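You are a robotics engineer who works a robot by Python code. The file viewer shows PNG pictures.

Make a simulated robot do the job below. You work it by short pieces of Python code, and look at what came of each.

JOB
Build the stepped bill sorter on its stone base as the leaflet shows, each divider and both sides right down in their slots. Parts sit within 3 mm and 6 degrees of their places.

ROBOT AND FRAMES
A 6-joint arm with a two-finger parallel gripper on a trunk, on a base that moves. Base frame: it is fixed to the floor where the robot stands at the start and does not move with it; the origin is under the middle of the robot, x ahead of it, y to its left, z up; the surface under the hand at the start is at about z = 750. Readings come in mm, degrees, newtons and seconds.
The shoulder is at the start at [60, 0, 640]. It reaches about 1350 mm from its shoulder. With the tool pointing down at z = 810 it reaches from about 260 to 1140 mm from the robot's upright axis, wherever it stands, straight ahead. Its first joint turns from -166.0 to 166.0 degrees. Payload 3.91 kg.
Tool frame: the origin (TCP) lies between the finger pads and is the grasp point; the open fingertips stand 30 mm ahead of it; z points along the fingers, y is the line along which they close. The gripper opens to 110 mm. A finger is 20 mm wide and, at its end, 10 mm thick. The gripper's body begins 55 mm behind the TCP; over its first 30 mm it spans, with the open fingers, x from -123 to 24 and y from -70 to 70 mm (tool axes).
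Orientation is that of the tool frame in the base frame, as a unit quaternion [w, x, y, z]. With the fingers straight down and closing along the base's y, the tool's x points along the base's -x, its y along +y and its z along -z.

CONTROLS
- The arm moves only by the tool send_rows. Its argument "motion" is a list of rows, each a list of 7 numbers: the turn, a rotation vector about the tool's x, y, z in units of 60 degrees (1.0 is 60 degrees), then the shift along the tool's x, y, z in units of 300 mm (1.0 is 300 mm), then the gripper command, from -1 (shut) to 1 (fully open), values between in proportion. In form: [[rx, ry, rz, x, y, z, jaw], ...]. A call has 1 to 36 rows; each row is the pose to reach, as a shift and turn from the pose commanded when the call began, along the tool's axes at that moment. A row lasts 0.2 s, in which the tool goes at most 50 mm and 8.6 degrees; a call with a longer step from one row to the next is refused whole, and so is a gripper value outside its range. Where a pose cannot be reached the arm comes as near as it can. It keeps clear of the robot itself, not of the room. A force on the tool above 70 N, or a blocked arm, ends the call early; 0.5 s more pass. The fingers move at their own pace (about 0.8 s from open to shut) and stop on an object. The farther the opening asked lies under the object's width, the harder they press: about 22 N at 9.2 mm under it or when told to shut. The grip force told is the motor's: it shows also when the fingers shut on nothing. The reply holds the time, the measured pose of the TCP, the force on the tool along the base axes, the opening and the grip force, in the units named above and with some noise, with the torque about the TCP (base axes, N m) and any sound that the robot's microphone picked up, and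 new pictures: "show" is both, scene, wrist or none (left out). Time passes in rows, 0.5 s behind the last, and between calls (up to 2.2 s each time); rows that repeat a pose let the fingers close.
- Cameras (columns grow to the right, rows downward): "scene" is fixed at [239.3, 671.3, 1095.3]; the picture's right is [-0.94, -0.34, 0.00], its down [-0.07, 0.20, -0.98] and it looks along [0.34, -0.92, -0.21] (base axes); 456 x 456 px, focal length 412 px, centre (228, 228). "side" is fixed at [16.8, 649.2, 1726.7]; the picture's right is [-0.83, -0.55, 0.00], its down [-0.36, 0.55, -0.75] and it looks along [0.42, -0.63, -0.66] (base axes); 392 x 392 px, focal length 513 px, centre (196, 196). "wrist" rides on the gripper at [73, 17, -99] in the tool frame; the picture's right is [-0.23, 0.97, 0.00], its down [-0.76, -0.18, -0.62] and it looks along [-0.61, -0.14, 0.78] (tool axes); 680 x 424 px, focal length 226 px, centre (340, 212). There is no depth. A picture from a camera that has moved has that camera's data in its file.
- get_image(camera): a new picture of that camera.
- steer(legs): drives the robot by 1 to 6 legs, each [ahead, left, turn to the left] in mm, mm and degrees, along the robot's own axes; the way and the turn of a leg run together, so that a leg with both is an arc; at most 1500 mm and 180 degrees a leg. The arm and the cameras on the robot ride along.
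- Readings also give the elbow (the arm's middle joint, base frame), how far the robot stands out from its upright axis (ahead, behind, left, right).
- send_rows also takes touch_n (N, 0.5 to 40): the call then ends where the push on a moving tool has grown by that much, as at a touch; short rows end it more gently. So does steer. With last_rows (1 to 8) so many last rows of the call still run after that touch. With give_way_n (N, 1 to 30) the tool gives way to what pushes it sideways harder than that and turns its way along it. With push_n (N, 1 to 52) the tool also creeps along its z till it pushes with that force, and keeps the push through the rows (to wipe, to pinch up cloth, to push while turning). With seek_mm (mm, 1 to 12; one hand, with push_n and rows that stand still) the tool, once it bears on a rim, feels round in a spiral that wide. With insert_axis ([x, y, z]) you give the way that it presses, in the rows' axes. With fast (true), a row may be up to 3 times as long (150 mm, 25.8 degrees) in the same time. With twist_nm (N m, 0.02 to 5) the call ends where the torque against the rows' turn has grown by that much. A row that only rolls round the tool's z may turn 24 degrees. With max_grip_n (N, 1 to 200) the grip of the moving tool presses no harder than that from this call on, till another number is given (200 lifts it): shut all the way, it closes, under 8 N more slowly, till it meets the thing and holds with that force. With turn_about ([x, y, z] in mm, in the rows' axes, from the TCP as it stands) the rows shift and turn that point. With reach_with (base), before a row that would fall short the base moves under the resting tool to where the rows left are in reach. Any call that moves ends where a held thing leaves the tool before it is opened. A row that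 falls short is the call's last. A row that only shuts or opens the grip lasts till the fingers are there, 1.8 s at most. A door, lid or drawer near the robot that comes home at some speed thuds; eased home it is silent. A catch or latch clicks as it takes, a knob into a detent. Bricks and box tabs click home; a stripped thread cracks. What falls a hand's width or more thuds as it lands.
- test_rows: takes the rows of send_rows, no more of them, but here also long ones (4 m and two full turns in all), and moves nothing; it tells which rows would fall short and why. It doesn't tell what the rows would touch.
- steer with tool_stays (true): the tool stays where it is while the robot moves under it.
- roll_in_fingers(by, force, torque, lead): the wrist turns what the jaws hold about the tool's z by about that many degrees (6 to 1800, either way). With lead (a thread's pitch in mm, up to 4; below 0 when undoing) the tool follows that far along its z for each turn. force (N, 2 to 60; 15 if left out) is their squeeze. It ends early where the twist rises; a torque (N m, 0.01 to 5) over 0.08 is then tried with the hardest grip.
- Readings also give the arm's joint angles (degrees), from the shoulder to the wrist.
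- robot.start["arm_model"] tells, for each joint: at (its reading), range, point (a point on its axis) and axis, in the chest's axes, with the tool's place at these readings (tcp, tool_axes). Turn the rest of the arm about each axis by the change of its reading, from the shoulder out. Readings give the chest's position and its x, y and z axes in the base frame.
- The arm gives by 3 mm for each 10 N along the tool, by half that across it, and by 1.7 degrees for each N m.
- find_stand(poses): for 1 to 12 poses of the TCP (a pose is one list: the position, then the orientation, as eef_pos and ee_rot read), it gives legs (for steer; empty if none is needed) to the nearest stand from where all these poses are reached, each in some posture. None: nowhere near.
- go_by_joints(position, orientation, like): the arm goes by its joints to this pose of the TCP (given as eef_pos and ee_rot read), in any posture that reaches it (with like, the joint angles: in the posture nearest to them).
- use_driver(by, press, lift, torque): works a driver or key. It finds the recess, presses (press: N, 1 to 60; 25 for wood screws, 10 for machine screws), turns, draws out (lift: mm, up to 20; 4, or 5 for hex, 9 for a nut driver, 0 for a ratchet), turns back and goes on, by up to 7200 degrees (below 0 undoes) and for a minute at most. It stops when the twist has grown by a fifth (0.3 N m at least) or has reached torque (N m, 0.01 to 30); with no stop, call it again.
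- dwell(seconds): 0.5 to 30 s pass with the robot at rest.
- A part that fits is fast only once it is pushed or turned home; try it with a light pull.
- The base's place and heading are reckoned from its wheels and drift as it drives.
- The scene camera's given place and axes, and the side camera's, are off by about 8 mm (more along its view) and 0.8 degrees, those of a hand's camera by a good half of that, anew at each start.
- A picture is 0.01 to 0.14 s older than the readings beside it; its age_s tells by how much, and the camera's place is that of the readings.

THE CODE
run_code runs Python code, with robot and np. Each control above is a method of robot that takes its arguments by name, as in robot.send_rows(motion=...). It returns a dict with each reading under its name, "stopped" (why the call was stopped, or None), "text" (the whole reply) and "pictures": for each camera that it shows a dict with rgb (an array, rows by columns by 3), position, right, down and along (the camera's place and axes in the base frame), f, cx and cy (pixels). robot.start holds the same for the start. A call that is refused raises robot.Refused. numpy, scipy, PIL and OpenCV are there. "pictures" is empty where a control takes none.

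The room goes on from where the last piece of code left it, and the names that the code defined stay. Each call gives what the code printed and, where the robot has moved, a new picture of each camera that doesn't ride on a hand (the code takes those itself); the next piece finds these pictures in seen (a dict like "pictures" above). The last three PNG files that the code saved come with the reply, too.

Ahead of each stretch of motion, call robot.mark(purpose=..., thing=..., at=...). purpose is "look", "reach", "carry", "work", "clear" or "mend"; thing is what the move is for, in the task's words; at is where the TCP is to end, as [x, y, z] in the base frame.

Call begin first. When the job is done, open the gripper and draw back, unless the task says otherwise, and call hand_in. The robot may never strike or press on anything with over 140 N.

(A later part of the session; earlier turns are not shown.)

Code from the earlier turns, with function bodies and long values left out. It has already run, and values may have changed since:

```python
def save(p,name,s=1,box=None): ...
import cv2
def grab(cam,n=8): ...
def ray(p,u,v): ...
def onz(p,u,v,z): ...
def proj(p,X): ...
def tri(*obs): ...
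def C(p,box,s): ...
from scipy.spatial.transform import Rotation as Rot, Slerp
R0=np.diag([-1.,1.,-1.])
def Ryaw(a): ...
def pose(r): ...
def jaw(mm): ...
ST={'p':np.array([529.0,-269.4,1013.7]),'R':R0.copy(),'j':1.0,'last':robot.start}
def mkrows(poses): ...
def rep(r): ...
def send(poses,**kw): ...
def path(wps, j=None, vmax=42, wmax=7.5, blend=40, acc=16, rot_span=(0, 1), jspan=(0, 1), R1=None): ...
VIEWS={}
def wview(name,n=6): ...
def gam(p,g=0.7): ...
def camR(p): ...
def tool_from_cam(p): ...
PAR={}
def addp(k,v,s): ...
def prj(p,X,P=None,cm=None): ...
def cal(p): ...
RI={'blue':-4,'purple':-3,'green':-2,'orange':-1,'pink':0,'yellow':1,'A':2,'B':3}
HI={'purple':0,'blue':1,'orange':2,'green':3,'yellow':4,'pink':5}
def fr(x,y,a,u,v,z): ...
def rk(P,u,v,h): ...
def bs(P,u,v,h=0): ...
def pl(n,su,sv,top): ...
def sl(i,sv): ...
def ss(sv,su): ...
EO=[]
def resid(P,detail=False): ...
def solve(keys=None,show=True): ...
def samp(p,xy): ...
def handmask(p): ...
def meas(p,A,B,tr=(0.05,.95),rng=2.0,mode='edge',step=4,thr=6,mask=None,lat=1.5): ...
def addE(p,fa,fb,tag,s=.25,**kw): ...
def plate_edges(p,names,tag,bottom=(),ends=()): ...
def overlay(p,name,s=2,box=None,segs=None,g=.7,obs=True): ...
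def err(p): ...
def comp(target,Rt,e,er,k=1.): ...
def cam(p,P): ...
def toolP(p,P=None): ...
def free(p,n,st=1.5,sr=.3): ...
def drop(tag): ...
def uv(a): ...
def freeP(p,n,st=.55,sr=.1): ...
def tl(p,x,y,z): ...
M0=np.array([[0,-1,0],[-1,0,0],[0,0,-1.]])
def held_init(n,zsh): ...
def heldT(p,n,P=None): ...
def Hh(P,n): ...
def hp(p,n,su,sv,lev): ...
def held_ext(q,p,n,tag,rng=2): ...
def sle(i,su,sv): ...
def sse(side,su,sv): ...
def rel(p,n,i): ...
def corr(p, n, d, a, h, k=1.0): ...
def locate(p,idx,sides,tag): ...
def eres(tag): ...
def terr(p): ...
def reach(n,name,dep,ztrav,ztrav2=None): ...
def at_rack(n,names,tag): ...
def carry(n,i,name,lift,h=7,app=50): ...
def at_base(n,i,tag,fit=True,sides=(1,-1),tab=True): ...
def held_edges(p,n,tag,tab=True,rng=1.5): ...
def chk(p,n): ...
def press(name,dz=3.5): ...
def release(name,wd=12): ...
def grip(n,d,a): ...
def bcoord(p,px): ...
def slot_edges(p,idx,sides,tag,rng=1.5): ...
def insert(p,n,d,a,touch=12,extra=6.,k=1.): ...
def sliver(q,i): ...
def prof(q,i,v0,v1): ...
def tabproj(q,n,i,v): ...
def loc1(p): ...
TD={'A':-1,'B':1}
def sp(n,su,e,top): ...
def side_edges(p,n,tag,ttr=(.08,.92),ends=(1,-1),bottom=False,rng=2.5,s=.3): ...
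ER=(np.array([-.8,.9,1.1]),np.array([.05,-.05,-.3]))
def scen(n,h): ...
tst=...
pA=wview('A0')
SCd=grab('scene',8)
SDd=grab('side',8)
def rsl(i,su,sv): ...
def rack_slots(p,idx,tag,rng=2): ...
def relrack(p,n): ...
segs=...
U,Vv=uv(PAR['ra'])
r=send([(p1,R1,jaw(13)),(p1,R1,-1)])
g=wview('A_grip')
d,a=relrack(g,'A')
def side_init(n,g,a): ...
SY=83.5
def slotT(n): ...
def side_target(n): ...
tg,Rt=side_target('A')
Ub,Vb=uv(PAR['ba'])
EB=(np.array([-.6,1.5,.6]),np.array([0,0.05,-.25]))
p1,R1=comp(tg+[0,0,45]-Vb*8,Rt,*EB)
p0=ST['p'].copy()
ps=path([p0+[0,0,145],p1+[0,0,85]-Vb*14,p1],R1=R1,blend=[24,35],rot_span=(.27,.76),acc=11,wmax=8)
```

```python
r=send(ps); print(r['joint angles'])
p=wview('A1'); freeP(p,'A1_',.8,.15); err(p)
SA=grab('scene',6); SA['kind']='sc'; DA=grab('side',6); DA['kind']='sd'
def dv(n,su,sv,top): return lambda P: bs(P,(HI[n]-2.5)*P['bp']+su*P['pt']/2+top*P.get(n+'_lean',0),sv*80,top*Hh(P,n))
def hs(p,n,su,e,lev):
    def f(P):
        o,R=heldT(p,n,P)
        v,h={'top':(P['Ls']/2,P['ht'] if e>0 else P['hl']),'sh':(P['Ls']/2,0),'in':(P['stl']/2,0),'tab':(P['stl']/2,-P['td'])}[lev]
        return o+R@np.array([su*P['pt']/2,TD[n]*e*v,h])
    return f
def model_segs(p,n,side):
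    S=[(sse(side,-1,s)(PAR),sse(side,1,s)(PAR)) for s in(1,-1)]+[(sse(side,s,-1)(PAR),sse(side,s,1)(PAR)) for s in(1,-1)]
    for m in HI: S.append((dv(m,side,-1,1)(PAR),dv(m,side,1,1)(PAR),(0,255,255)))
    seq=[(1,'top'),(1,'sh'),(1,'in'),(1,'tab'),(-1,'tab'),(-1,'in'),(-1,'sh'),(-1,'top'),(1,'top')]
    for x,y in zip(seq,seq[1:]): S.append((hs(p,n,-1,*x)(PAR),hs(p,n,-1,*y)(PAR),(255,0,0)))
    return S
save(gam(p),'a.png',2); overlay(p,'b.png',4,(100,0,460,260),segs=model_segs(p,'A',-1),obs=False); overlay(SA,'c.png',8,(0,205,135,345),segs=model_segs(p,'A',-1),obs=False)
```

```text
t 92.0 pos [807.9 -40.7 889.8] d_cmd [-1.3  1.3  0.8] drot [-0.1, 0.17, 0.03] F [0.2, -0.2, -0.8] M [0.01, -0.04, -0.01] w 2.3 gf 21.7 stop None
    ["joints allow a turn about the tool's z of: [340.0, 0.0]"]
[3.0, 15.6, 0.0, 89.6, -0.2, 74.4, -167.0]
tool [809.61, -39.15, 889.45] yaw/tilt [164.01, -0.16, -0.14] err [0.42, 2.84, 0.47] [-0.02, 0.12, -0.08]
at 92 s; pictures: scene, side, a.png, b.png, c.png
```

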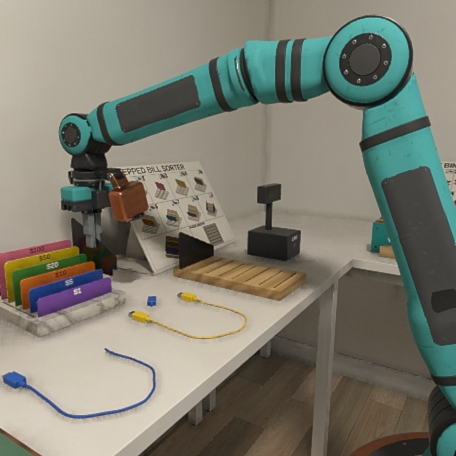

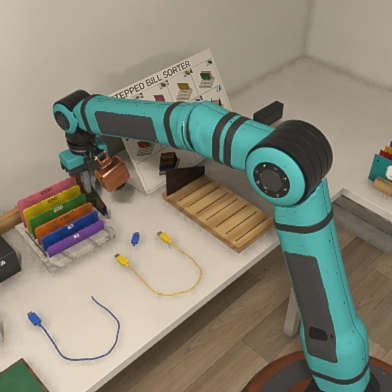

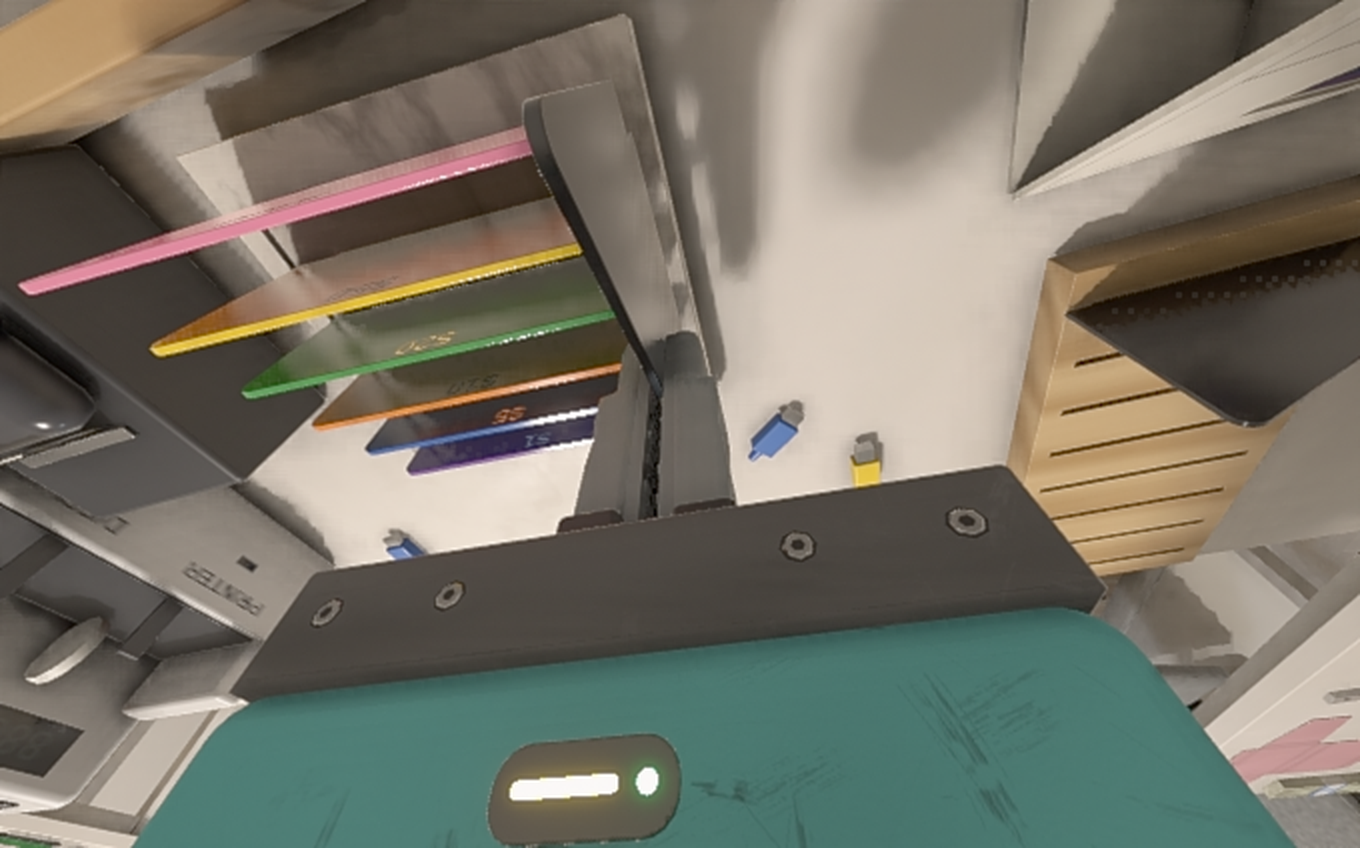

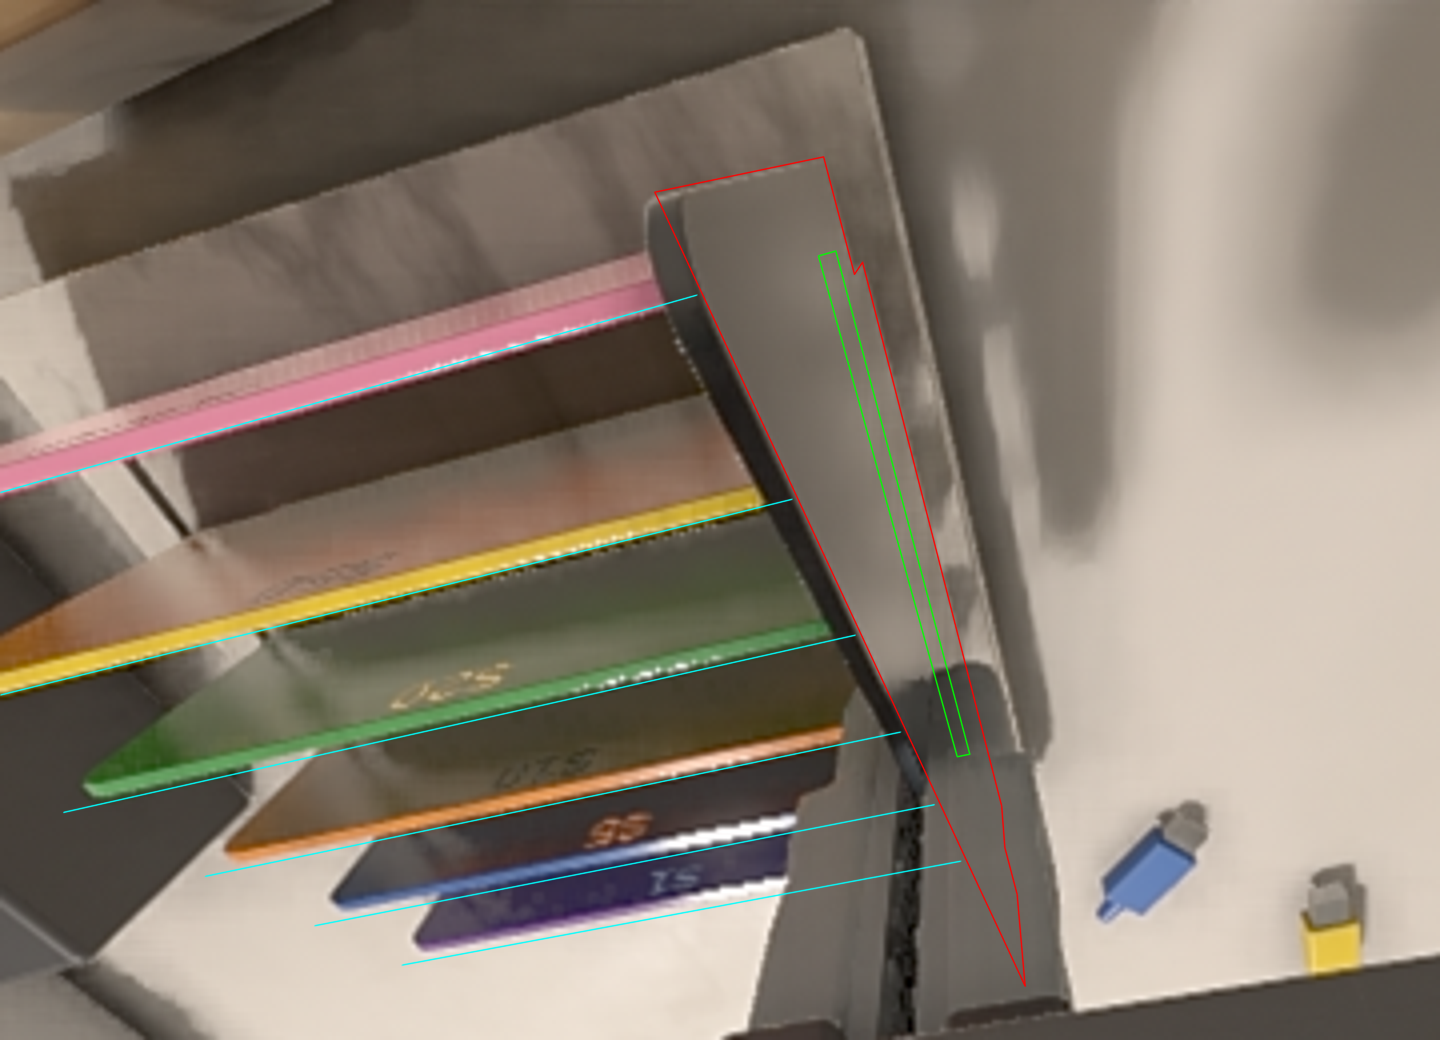

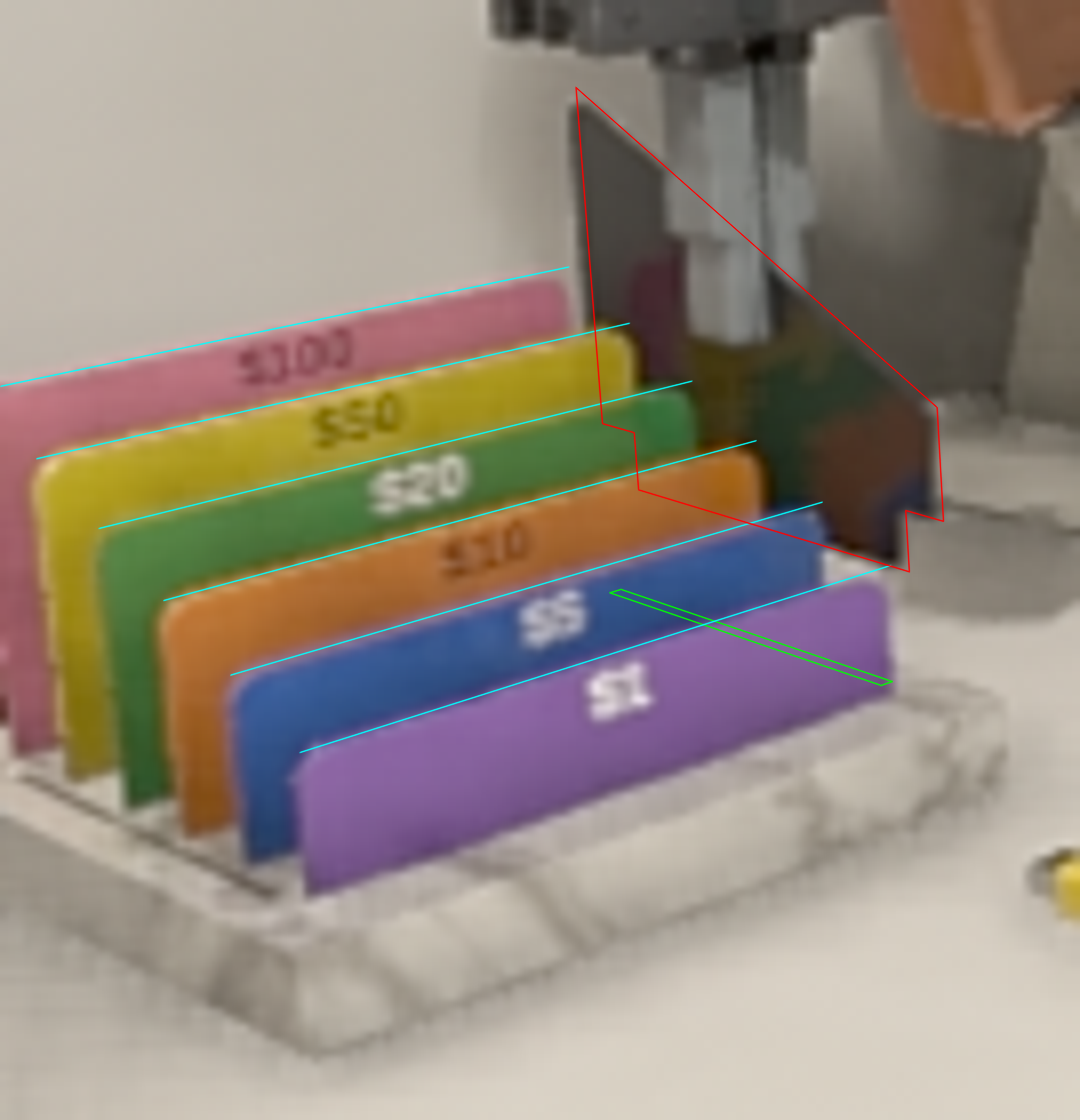

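```python
for nm in ['pink_h1','pink_h2','pink_h3','pink_in','y1','g1','o1','b1','p1']:
    q=VIEWS[nm]; o=[]
    for A,B,ax in ((bs(PAR,-60,-96.4),bs(PAR,90,-96.4),1),(bs(PAR,92,-94),bs(PAR,92,-84),0)):
        c=bcoord(q,meas(q,A,B,rng=2.5,thr=5,step=2)); o.append((len(c),np.round(np.median(c[:,ax]),2).item(),np.round(np.std(c[:,ax]),2).item(),np.round(np.mean(c[:,1-ax])).item()) if len(c) else None)
    print(nm,o)
save(gam(p),'a.png',9,(255,0,385,185))
```

```text
pink_h1 [(18, -96.75, 0.04, 68.0), (6, 91.67, 0.05, -90.0)]
pink_h2 [(7, -96.88, 0.02, 78.0), (8, 91.83, 0.07, -89.0)]
pink_h3 [(7, -96.9, 0.08, 78.0), (8, 91.9, 0.08, -89.0)]
pink_in [(3, -96.93, 0.03, 81.0), (9, 91.71, 0.07, -89.0)]
y1 [(23, -97.11, 0.07, 67.0), (8, 91.49, 0.05, -89.0)]
g1 [(37, -97.23, 0.04, 58.0), (9, 91.28, 0.11, -89.0)]
o1 [(65, -97.01, 0.04, 41.0), (9, 90.55, 0.01, -89.0)]
b1 [(82, -96.84, 0.03, 30.0), (10, 90.18, 0.02, -89.0)]
p1 [(101, -96.78, 0.04, 17.0), (10, 90.13, 0.02, -89.0)]
at 92 s; pictures: a.png
```

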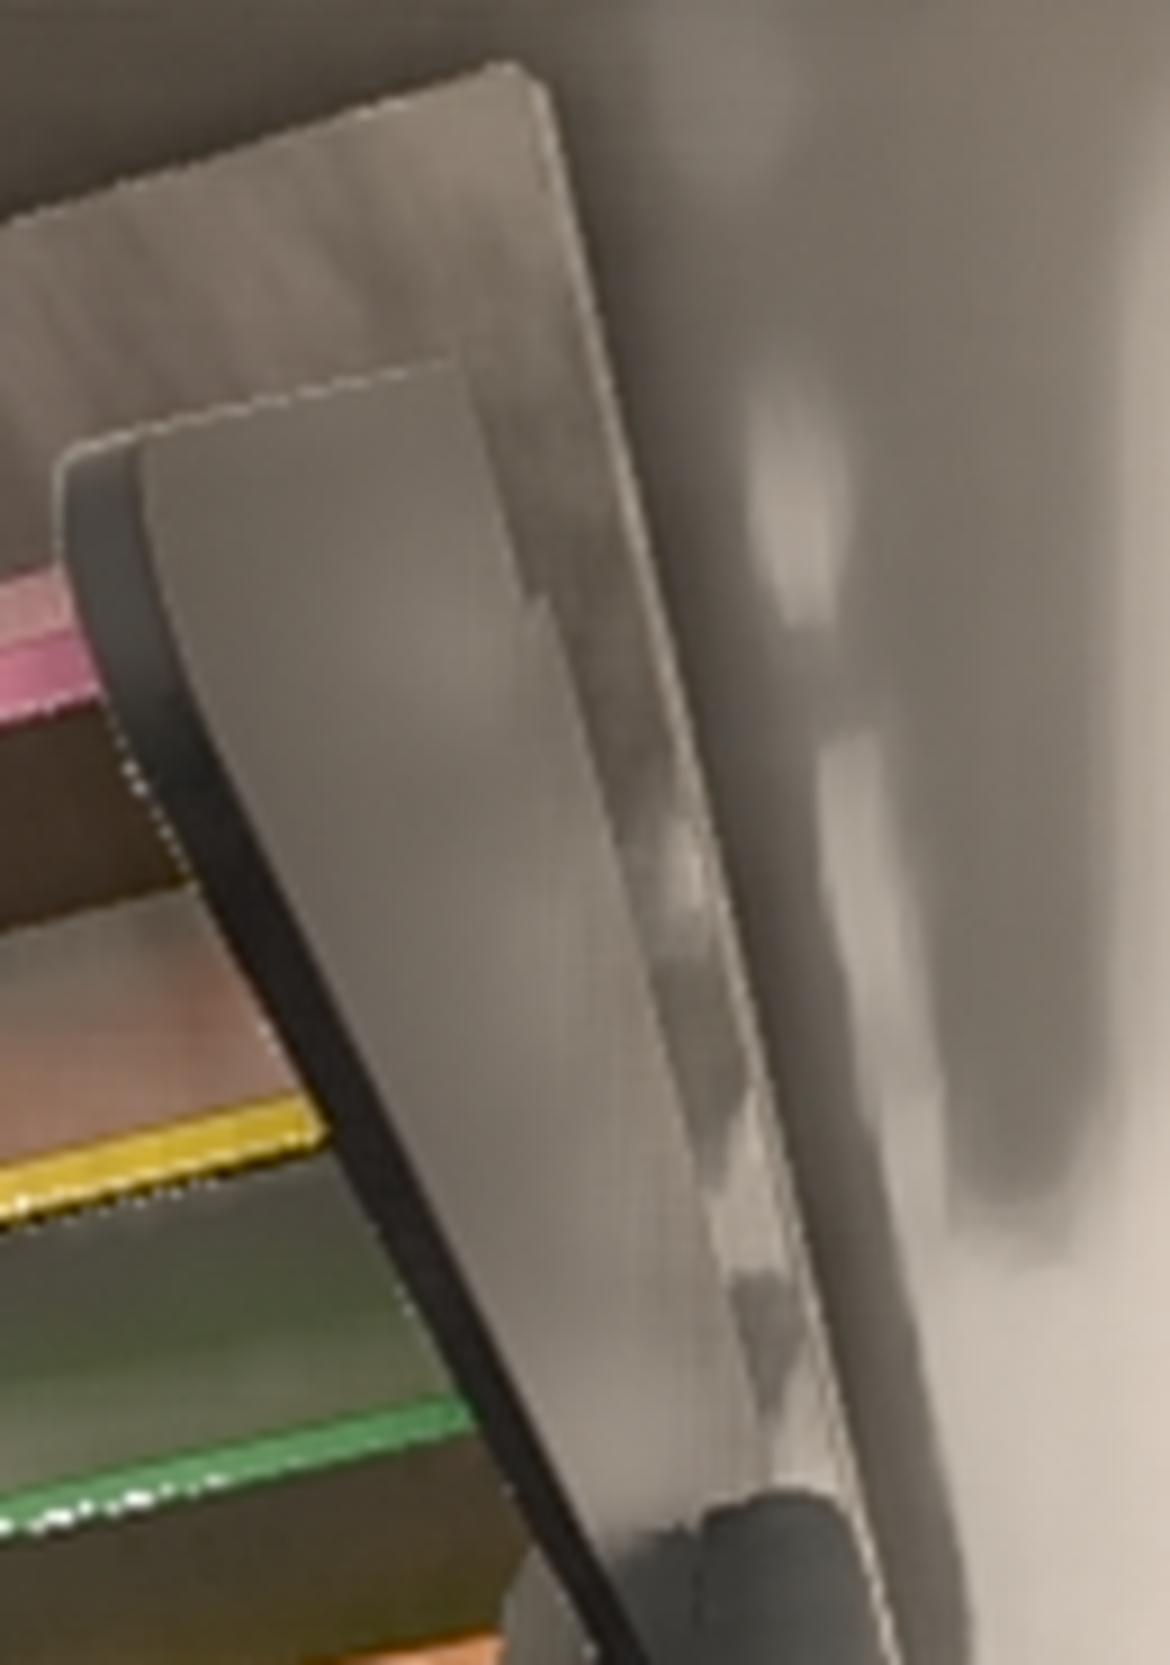

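```python
for m in HI: addp(m+'_lean',0,.6)
addp('dz',-.5,.7)
def dv(n,su,sv,top): return lambda P: bs(P,(HI[n]-2.5)*P['bp']+su*P['pt']/2+top*P[n+'_lean'],sv*80,top*(Hh(P,n)+P['dz']))
LK=[m+'_lean' for m in HI]+['dz']
def B_(u,v,h=0): return lambda P: bs(P,u,v,h)
def locA(p,keys,show=False):
    for rg in (3,2,1.2):
        drop('b')
        addE(p,B_(91.9,-93),B_(91.9,60),'b',rng=rg,thr=5,s=.15)
        addE(p,B_(85,-96.9,-24),B_(-60,-96.9,-24),'b',rng=rg,thr=5,s=.2)
        for m in HI: addE(p,dv(m,-1,-1,1),dv(m,-1,1,1),'b',tr=(.12,.92),rng=rg,s=.4)
        for m in ('yellow','green','orange','blue','purple'): addE(p,dv(m,1,1,0),dv(m,1,1,1),'b',tr=(.45,.85),rng=rg,s=.6)
        addE(p,sse(1,1,0),B_(42,SY),'b',mode='dark',rng=rg+1.5,thr=20,s=.3)
        solve(keys,show=show and rg==1.2)
def rels(p,n):
    o,R=heldT(p,n); c,Rs=slotT(n); Rb=Rot.from_euler('z',PAR['ba'],degrees=True).as_matrix()
    d=Rb.T@(o-R[:,2]*PAR['td']-c); a=Rb.T@Rot.from_matrix(R@Rs.T).as_rotvec(degrees=True)
    t,Rt=toolP(p); ft=Rb.T@(t+Rt[:,2]*30-c)
    print('tab rel slot (u,v,h)',d.round(2).tolist(),'rot',a.round(2).tolist(),'fingertip',ft.round(2).tolist(),'err',[x.round(2).tolist() for x in terr(p)]); return d,a
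EO.clear(); locA(p,p['keys']+LK,True); rels(p,'A')
hk=['A_h'+k for k in('x','y','z','rx','ry','rz')]
for it in range(2):
    drop('h')
    addE(p,hs(p,'A',-1,1,'tab'),hs(p,'A',-1,-1,'tab'),'h',tr=(.03,.75),rng=1.5,thr=3,s=.15)
    addE(p,hs(p,'A',-1,1,'sh'),hs(p,'A',-1,1,'in'),'h',tr=(.15,.85),rng=1.5,thr=2,s=.2)
    addE(p,hs(p,'A',-1,1,'top'),hs(p,'A',-1,-1,'top'),'h',tr=(.1,.35),rng=2,thr=5,s=.4)
    c=C(p,(255,0),9); EO.append((p,hs(p,'A',-1,1,'sh'),hs(p,'A',-1,1,'top'),np.array([c(450,357)[1:],c(300,393)[1:],c(150,429)[1:]]),.25,'h'))
    solve(hk,show=it==1)
eres('h'); d,a=rels(p,'A')
overlay(p,'a.png',4,(0,0,380,260))
```

```text
rms 0.25 A1_tx=-0.200±0.26  A1_ty=-0.225±0.34  A1_tz=1.350±0.45  A1_rx=0.128±0.14  A1_ry=0.069±0.12  A1_rz=0.087±0.04  purple_lean=0.357±0.36  blue_lean=-0.057±0.30  orange_lean=-0.459±0.26  green_lean=0.111±0.24  yellow_lean=-0.291±0.23  pink_lean=-0.106±0.23  dz=-1.765±0.46
tab rel slot (u,v,h) [0.24, -6.6, 29.25] rot [0.07, 0.16, 0.25] fingertip [0.19, -6.73, 86.5] err [[0.22, 2.61, 1.82], [0.11, 0.19, 0.0]]
rms 0.28 A_hx=-0.092±0.10  A_hy=-0.032±0.07  A_hz=70.185±0.37  A_hrx=-0.102±0.06  A_hry=-0.156±0.07  A_hrz=-0.027±0.05
[-0.11, -0.13, -0.11, -0.08, -0.13, -0.15, -0.04, 0.04, -0.04, -0.13, -0.08, -0.04, -0.07, -0.08, -0.01, 0.77, -0.06, 0.13, -0.53, -0.1, -0.13, -0.04, 0.5]
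[0.08, -0.07, -0.09, -0.09, -0.05]
[0.06, 0.07, 0.15, 0.09, 0.1, 0.15, 0.12, 0.13, 0.17, 0.15, 0.19, 0.11, 0.19, 0.15, 0.14, 0.16, 0.17]
[0.07, 0.02, -0.04]
tab rel slot (u,v,h) [0.12, -6.74, 29.34] rot [-0.11, 0.08, 0.22] fingertip [0.19, -6.73, 86.5] err [[0.22, 2.61, 1.82], [0.11, 0.19, 0.0]]
at 92 s; pictures: a.png
```

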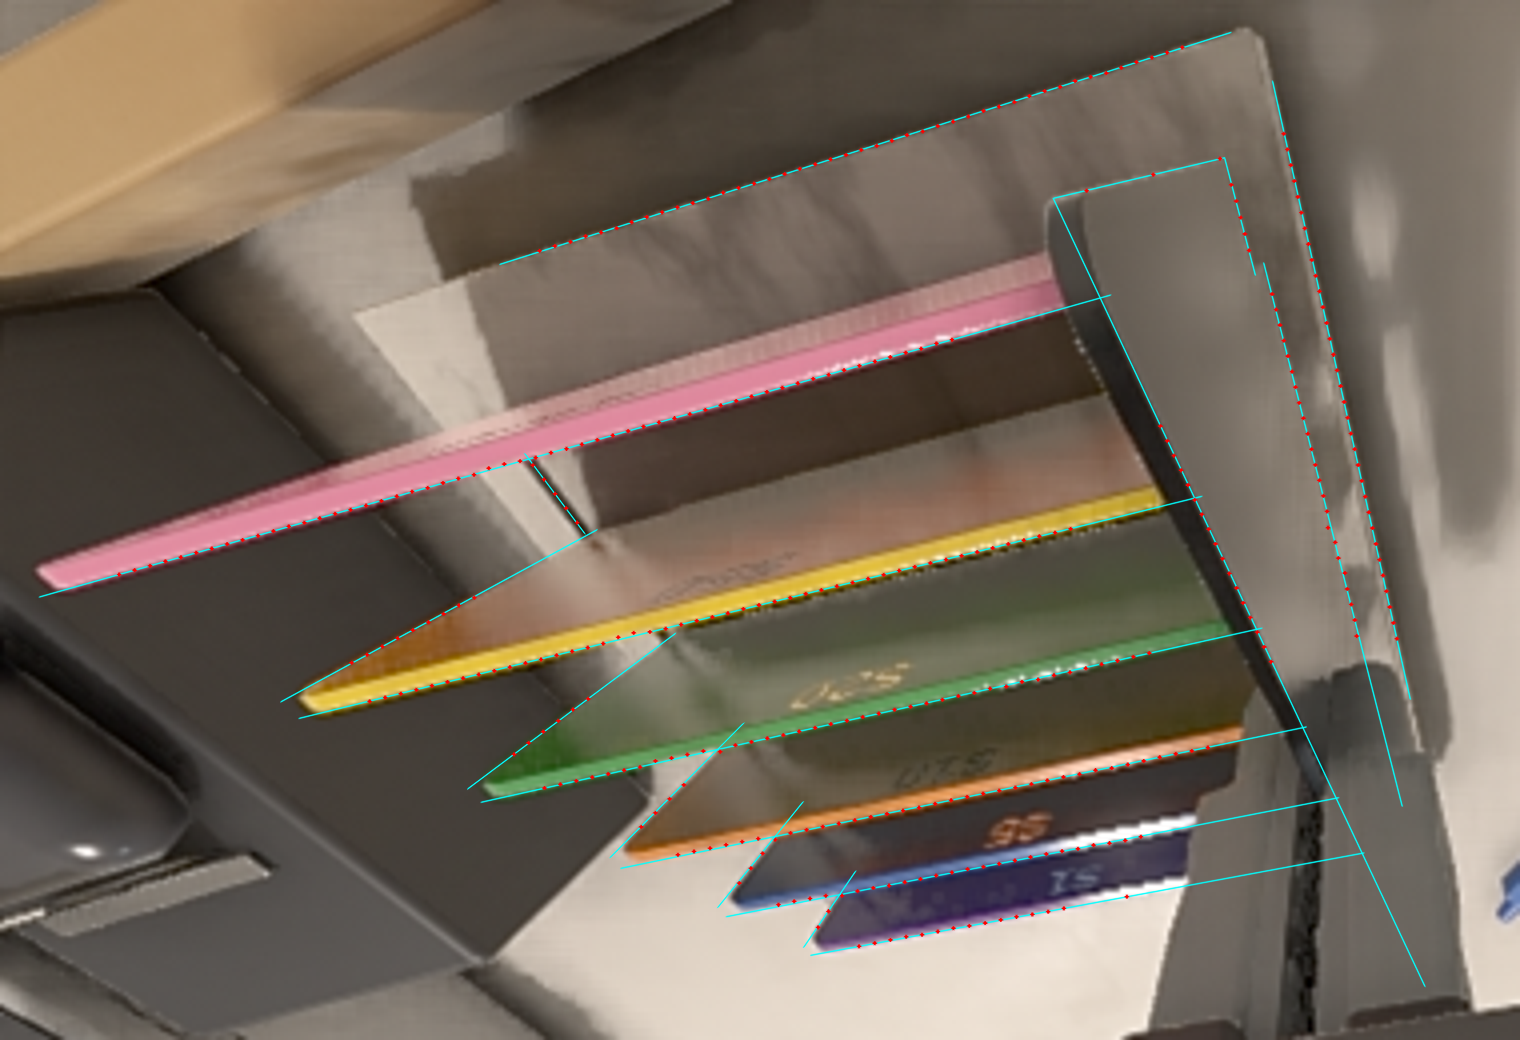

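```python
p1,R1=corr(p,'A',d,a*[0,0,1],4.5)
r=send(path([p1+[0,0,10],p1],R1=R1,acc=6,blend=6,vmax=8),touch_n=4)
assert not r['stopped']
p=wview('A2'); freeP(p,'A2_',.8,.15); EO.clear(); locA(p,p['keys'],True); d,a=rels(p,'A')
overlay(p,'a.png',4,(0,0,380,260)); save(gam(p),'b.png',9,(255,0,385,185))
overlay(p,'c.png',16,(285,30,365,110),segs=model_segs(p,'A',-1),obs=False)
```

```text
t 94.0 pos [811.8 -34.  864.8] d_cmd [0.9 1.5 0.7] drot [0.01, 0.16, 0.25] F [0.0, 0.4, -0.1] M [-0.02, 0.0, -0.02] w 2.3 gf 21.8 stop None
    ["joints allow a turn about the tool's z of: [330.0, 0.0]"]
rms 0.25 A2_tx=0.107±0.10  A2_ty=0.919±0.22  A2_tz=1.275±0.23  A2_rx=0.202±0.10  A2_ry=0.012±0.05  A2_rz=0.049±0.04
tab rel slot (u,v,h) [0.49, 0.11, 4.01] rot [-0.13, 0.02, 0.22] fingertip [0.5, 0.13, 61.16] err [[0.65, 2.63, 1.32], [0.08, 0.13, 0.22]]
at 94 s; pictures: scene, side, a.png, b.png, c.png
```

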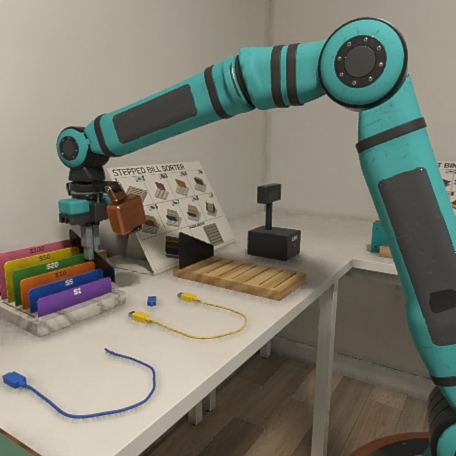

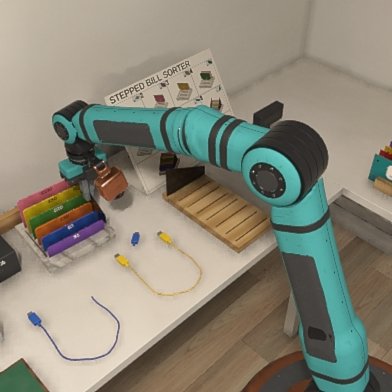

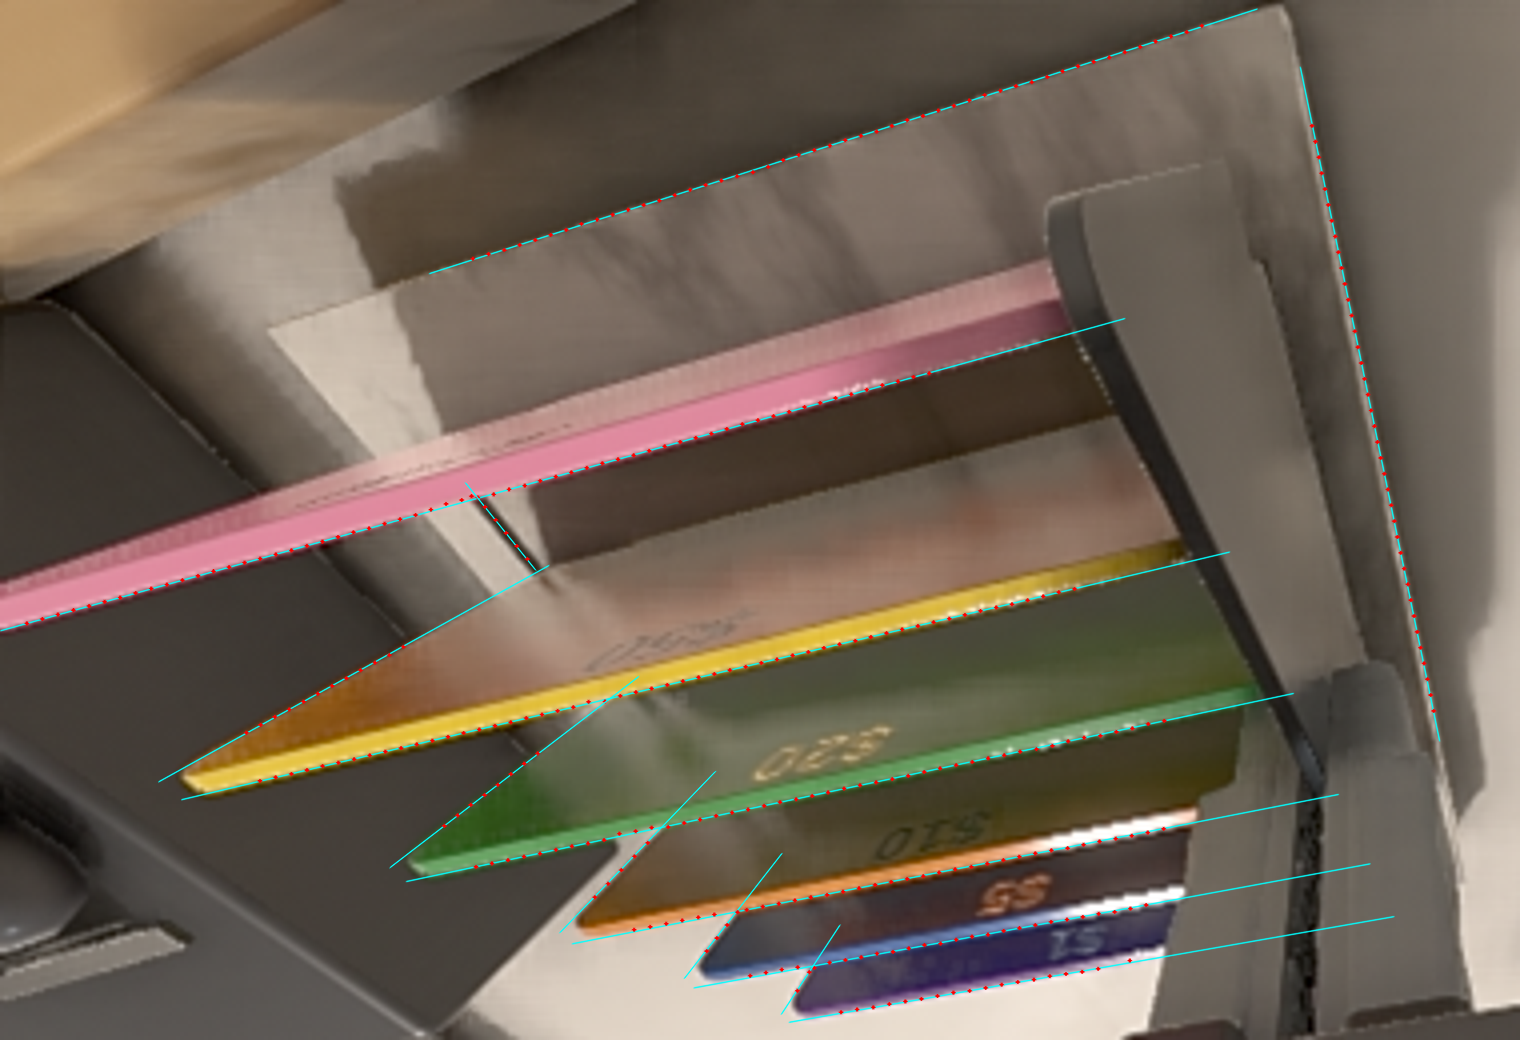

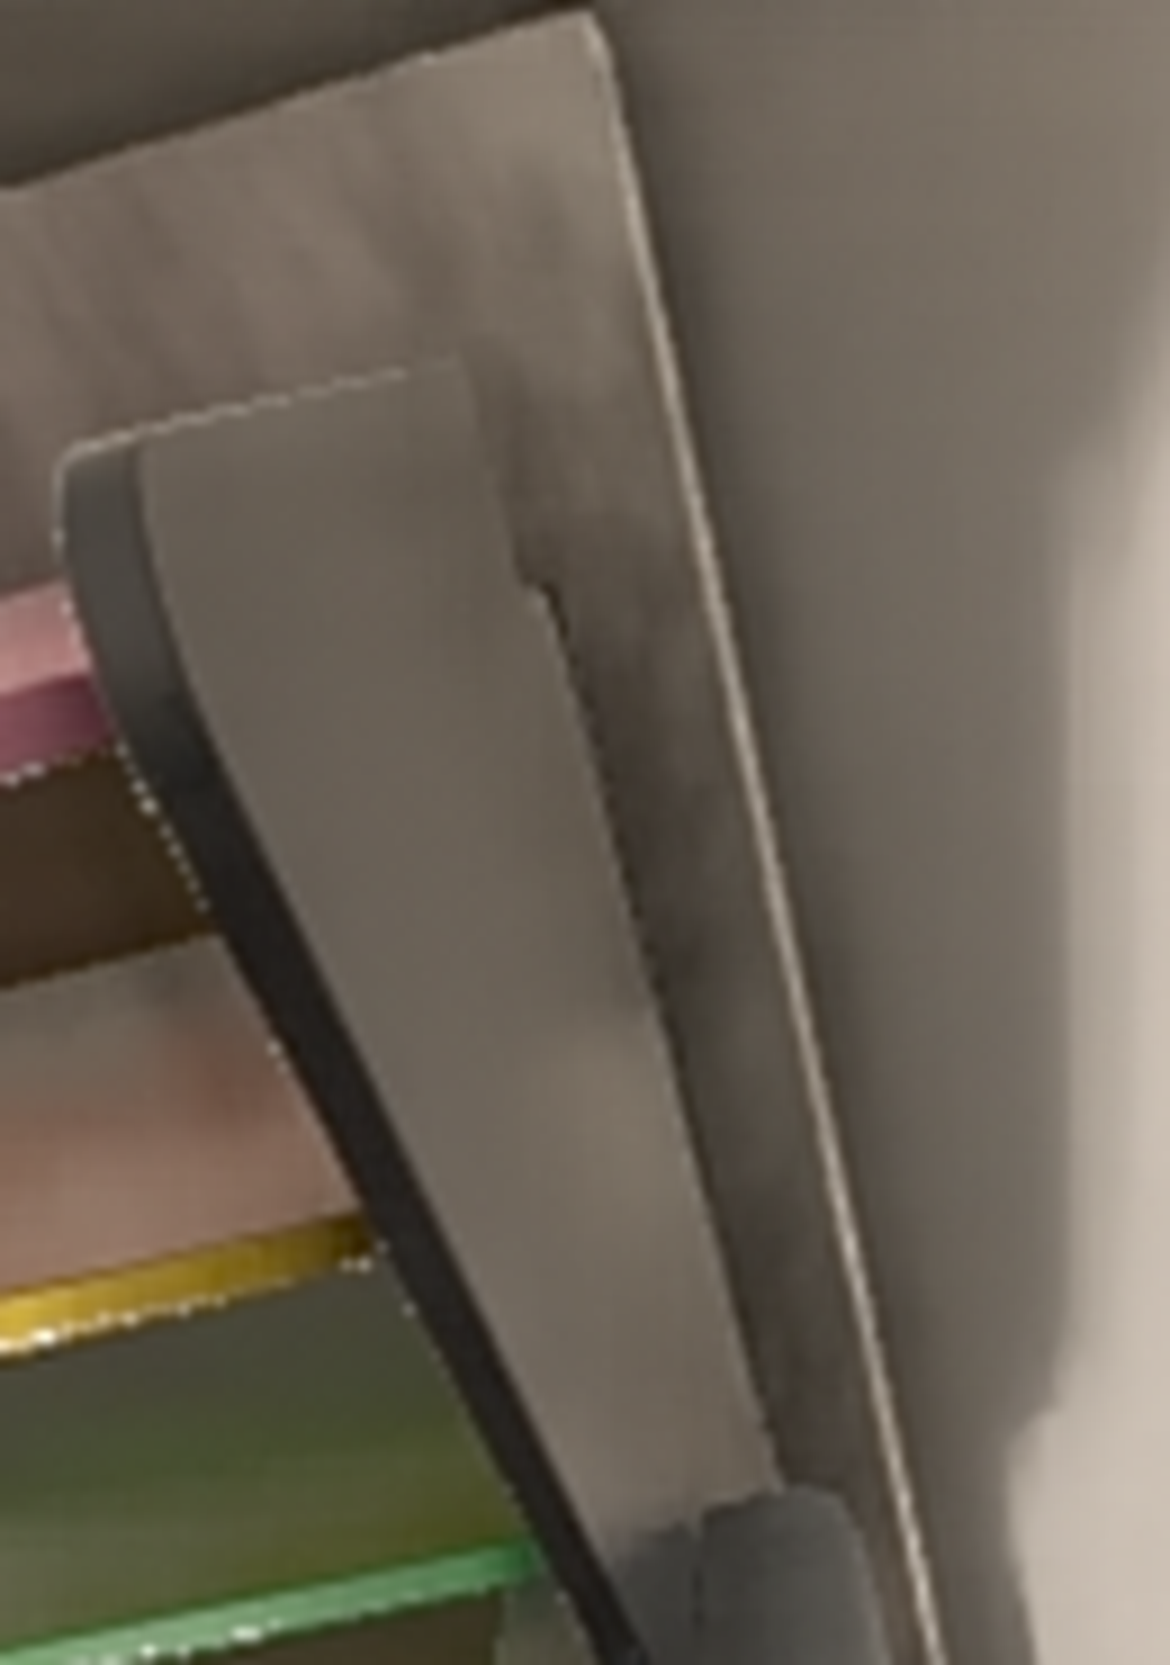

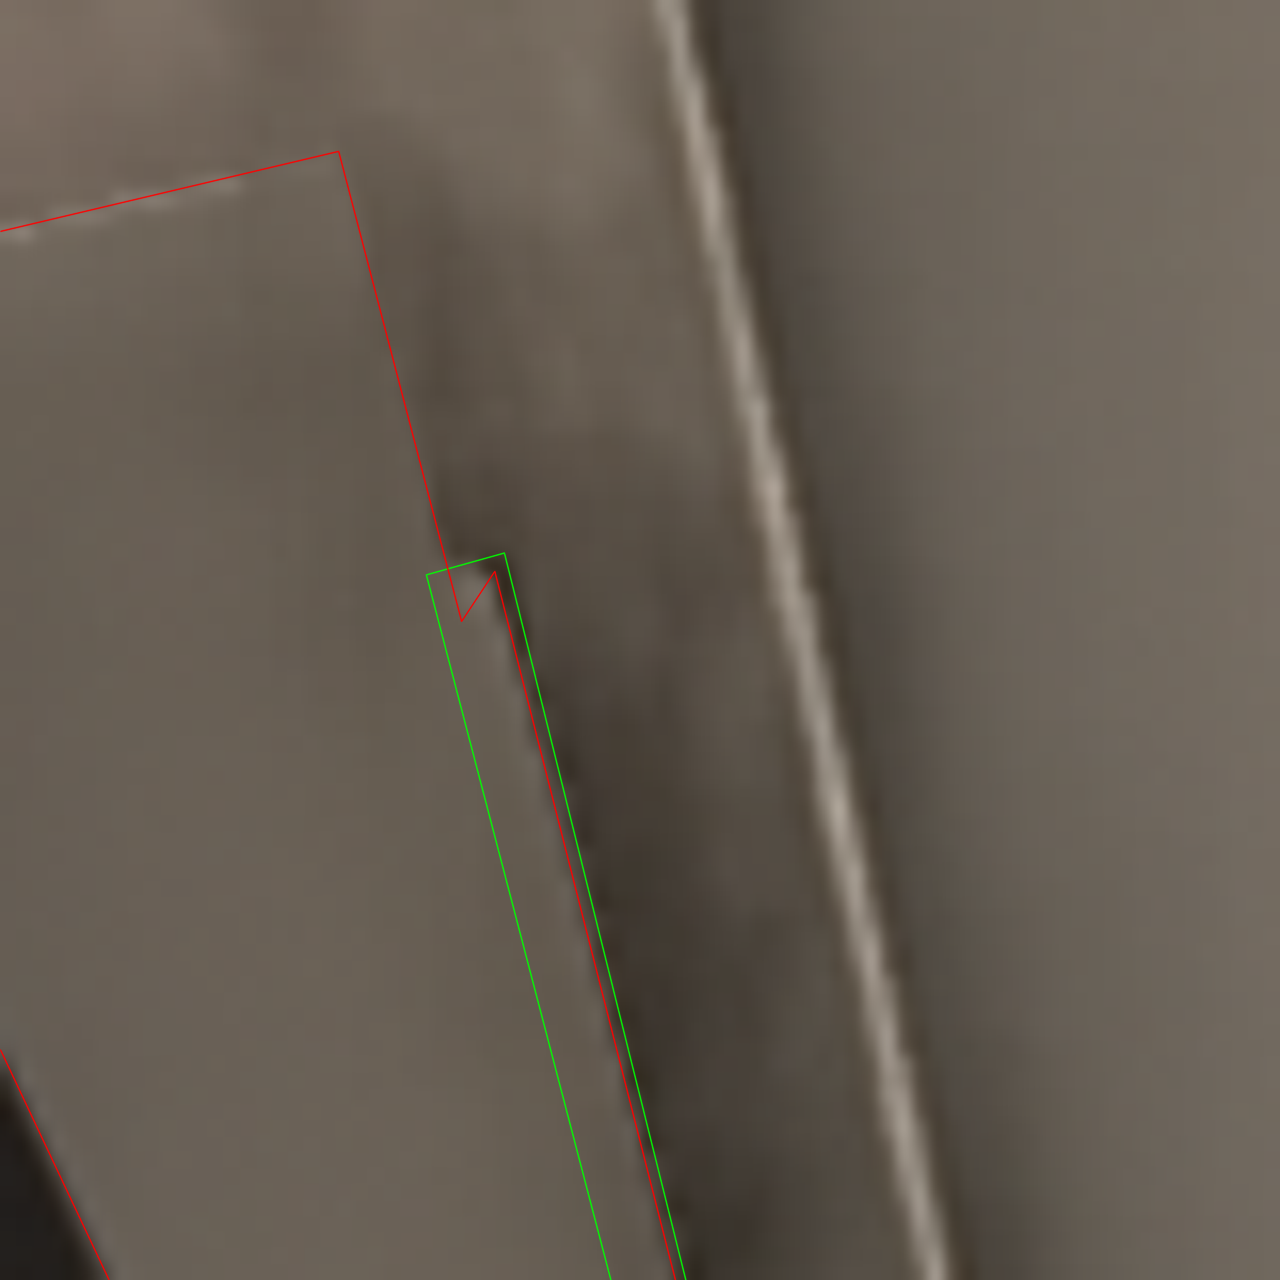

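```python
def profv(q,u0,u1,vs):
    us=np.linspace(u0,u1,25)
    X=np.array([[bs(PAR,u,v) for u in us] for v in vs]); px=prj(q,X.reshape(-1,3)).reshape(len(vs),len(us),2)
    return samp(q,px).mean(1)@[.3,.59,.11]
vs=np.arange(-83,-88.1,-.4); print(vs)
for u in (50,30,10,-10):
    o,R=heldT(p,'A'); X=o+R@np.array([-PAR['pt']/2,-u,-PAR['td']])
    print(u,profv(p,u-9,u+9,vs).round(0),bcoord(p,prj(p,X))[0].round(2).tolist())
vs=np.arange(-95.4,-100,-.3); print(vs)
for u in (60,20,-20): print(u,profv(p,u-9,u+9,vs).round(0))
for nm,u in (('b2',-50),('p2',-50),('pink_in',50)):
    vs=np.arange(-80.8,-86.5,-.25); print(nm,profv(VIEWS[nm],u-8,u+8,vs).round(0))
print(vs.round(2).tolist())
```

```text
[-83.  -83.4 -83.8 -84.2 -84.6 -85.  -85.4 -85.8 -86.2 -86.6 -87.  -87.4 -87.8]
50 [61. 64. 64. 54. 40. 32. 31. 32. 33. 34. 35. 35. 36.] [49.96, -84.41, 0.0]
30 [63. 65. 66. 60. 46. 33. 26. 26. 29. 31. 32. 32. 33.] [29.54, -84.49, 0.0]
10 [76. 78. 79. 73. 57. 38. 28. 27. 31. 34. 35. 35. 35.] [9.11, -84.56, 0.0]
-10 [64. 66. 68. 66. 57. 45. 33. 28. 28. 30. 32. 32. 32.] [-11.32, -84.64, 0.0]
[-95.4 -95.7 -96.  -96.3 -96.6 -96.9 -97.2 -97.5 -97.8 -98.1 -98.4 -98.7 -99.  -99.3 -99.6 -99.9]
60 [ 54.  55.  61.  77.  98. 114. 112.  90.  62.  42.  35.  37.  40.  42.  44.  44.]
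20 [ 47.  49.  58.  76.  97. 110. 108.  90.  65.  46.  36.  35.  37.  40.  41.  43.]
-20 [ 42.  48.  63.  85. 108. 123. 123. 107.  83.  61.  47.  41.  42.  44.  47.  49.]
b2 [130. 135. 125.  97.  54.  17.   7.  10.  11.   9.   7.  16.  48.  79.  87.  87.  85.  82. 102. 136. 142. 137. 136.]
p2 [54. 60. 71. 64. 31.  8.  6.  9.  8.  5. 12. 38. 65. 70. 66. 66. 66. 54. 53. 68. 72. 71. 71.]
pink_in [167. 166. 158. 136.  96.  52.  20.   6.   7.  10.   9.   7.  12.  31.  59.  79.  80.  78.  94. 127. 151. 154. 149.]
[-80.8, -81.05, -81.3, -81.55, -81.8, -82.05, -82.3, -82.55, -82.8, -83.05, -83.3, -83.55, -83.8, -84.05, -84.3, -84.55, -84.8, -85.05, -85.3, -85.55, -85.8, -86.05, -86.3]
at 94 s; pictures: none, as the robot has not moved
```

```python
r=insert(p,'A',np.array([.4,0.05,d[2]+.5]),np.array([0,0,.2]),extra=5.,touch=14)
p=wview('A3'); freeP(p,'A3_',.8,.15); EO.clear(); locA(p,p['keys'],True); d,a=rels(p,'A')
overlay(p,'a.png',4,(0,0,380,260)); S=grab('scene',4); save(S,'b.png',7,(0,215,135,345))
```

```text
t 96.1 pos [809.7 -33.  845.2] d_cmd [-0.8  2.4  7.5] drot [-0.1, 0.17, -0.0] F [-0.3, -1.9, 10.9] M [-0.08, 0.07, 0.05] w 2.3 gf 21.7 stop None
    ["joints allow a turn about the tool's z of: [330.0, 0.0]"]
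rms 0.21 A3_tx=-0.923±0.08  A3_ty=-0.064±0.17  A3_tz=0.763±0.21  A3_rx=0.271±0.09  A3_ry=0.076±0.05  A3_rz=0.127±0.03
tab rel slot (u,v,h) [-0.58, 0.25, -16.46] rot [-0.1, -0.01, -0.31] fingertip [-0.61, 0.24, 40.69] err [[-0.01, 2.97, 7.33], [0.1, 0.09, -0.1]]
at 96 s; pictures: scene, side, a.png, b.png
```

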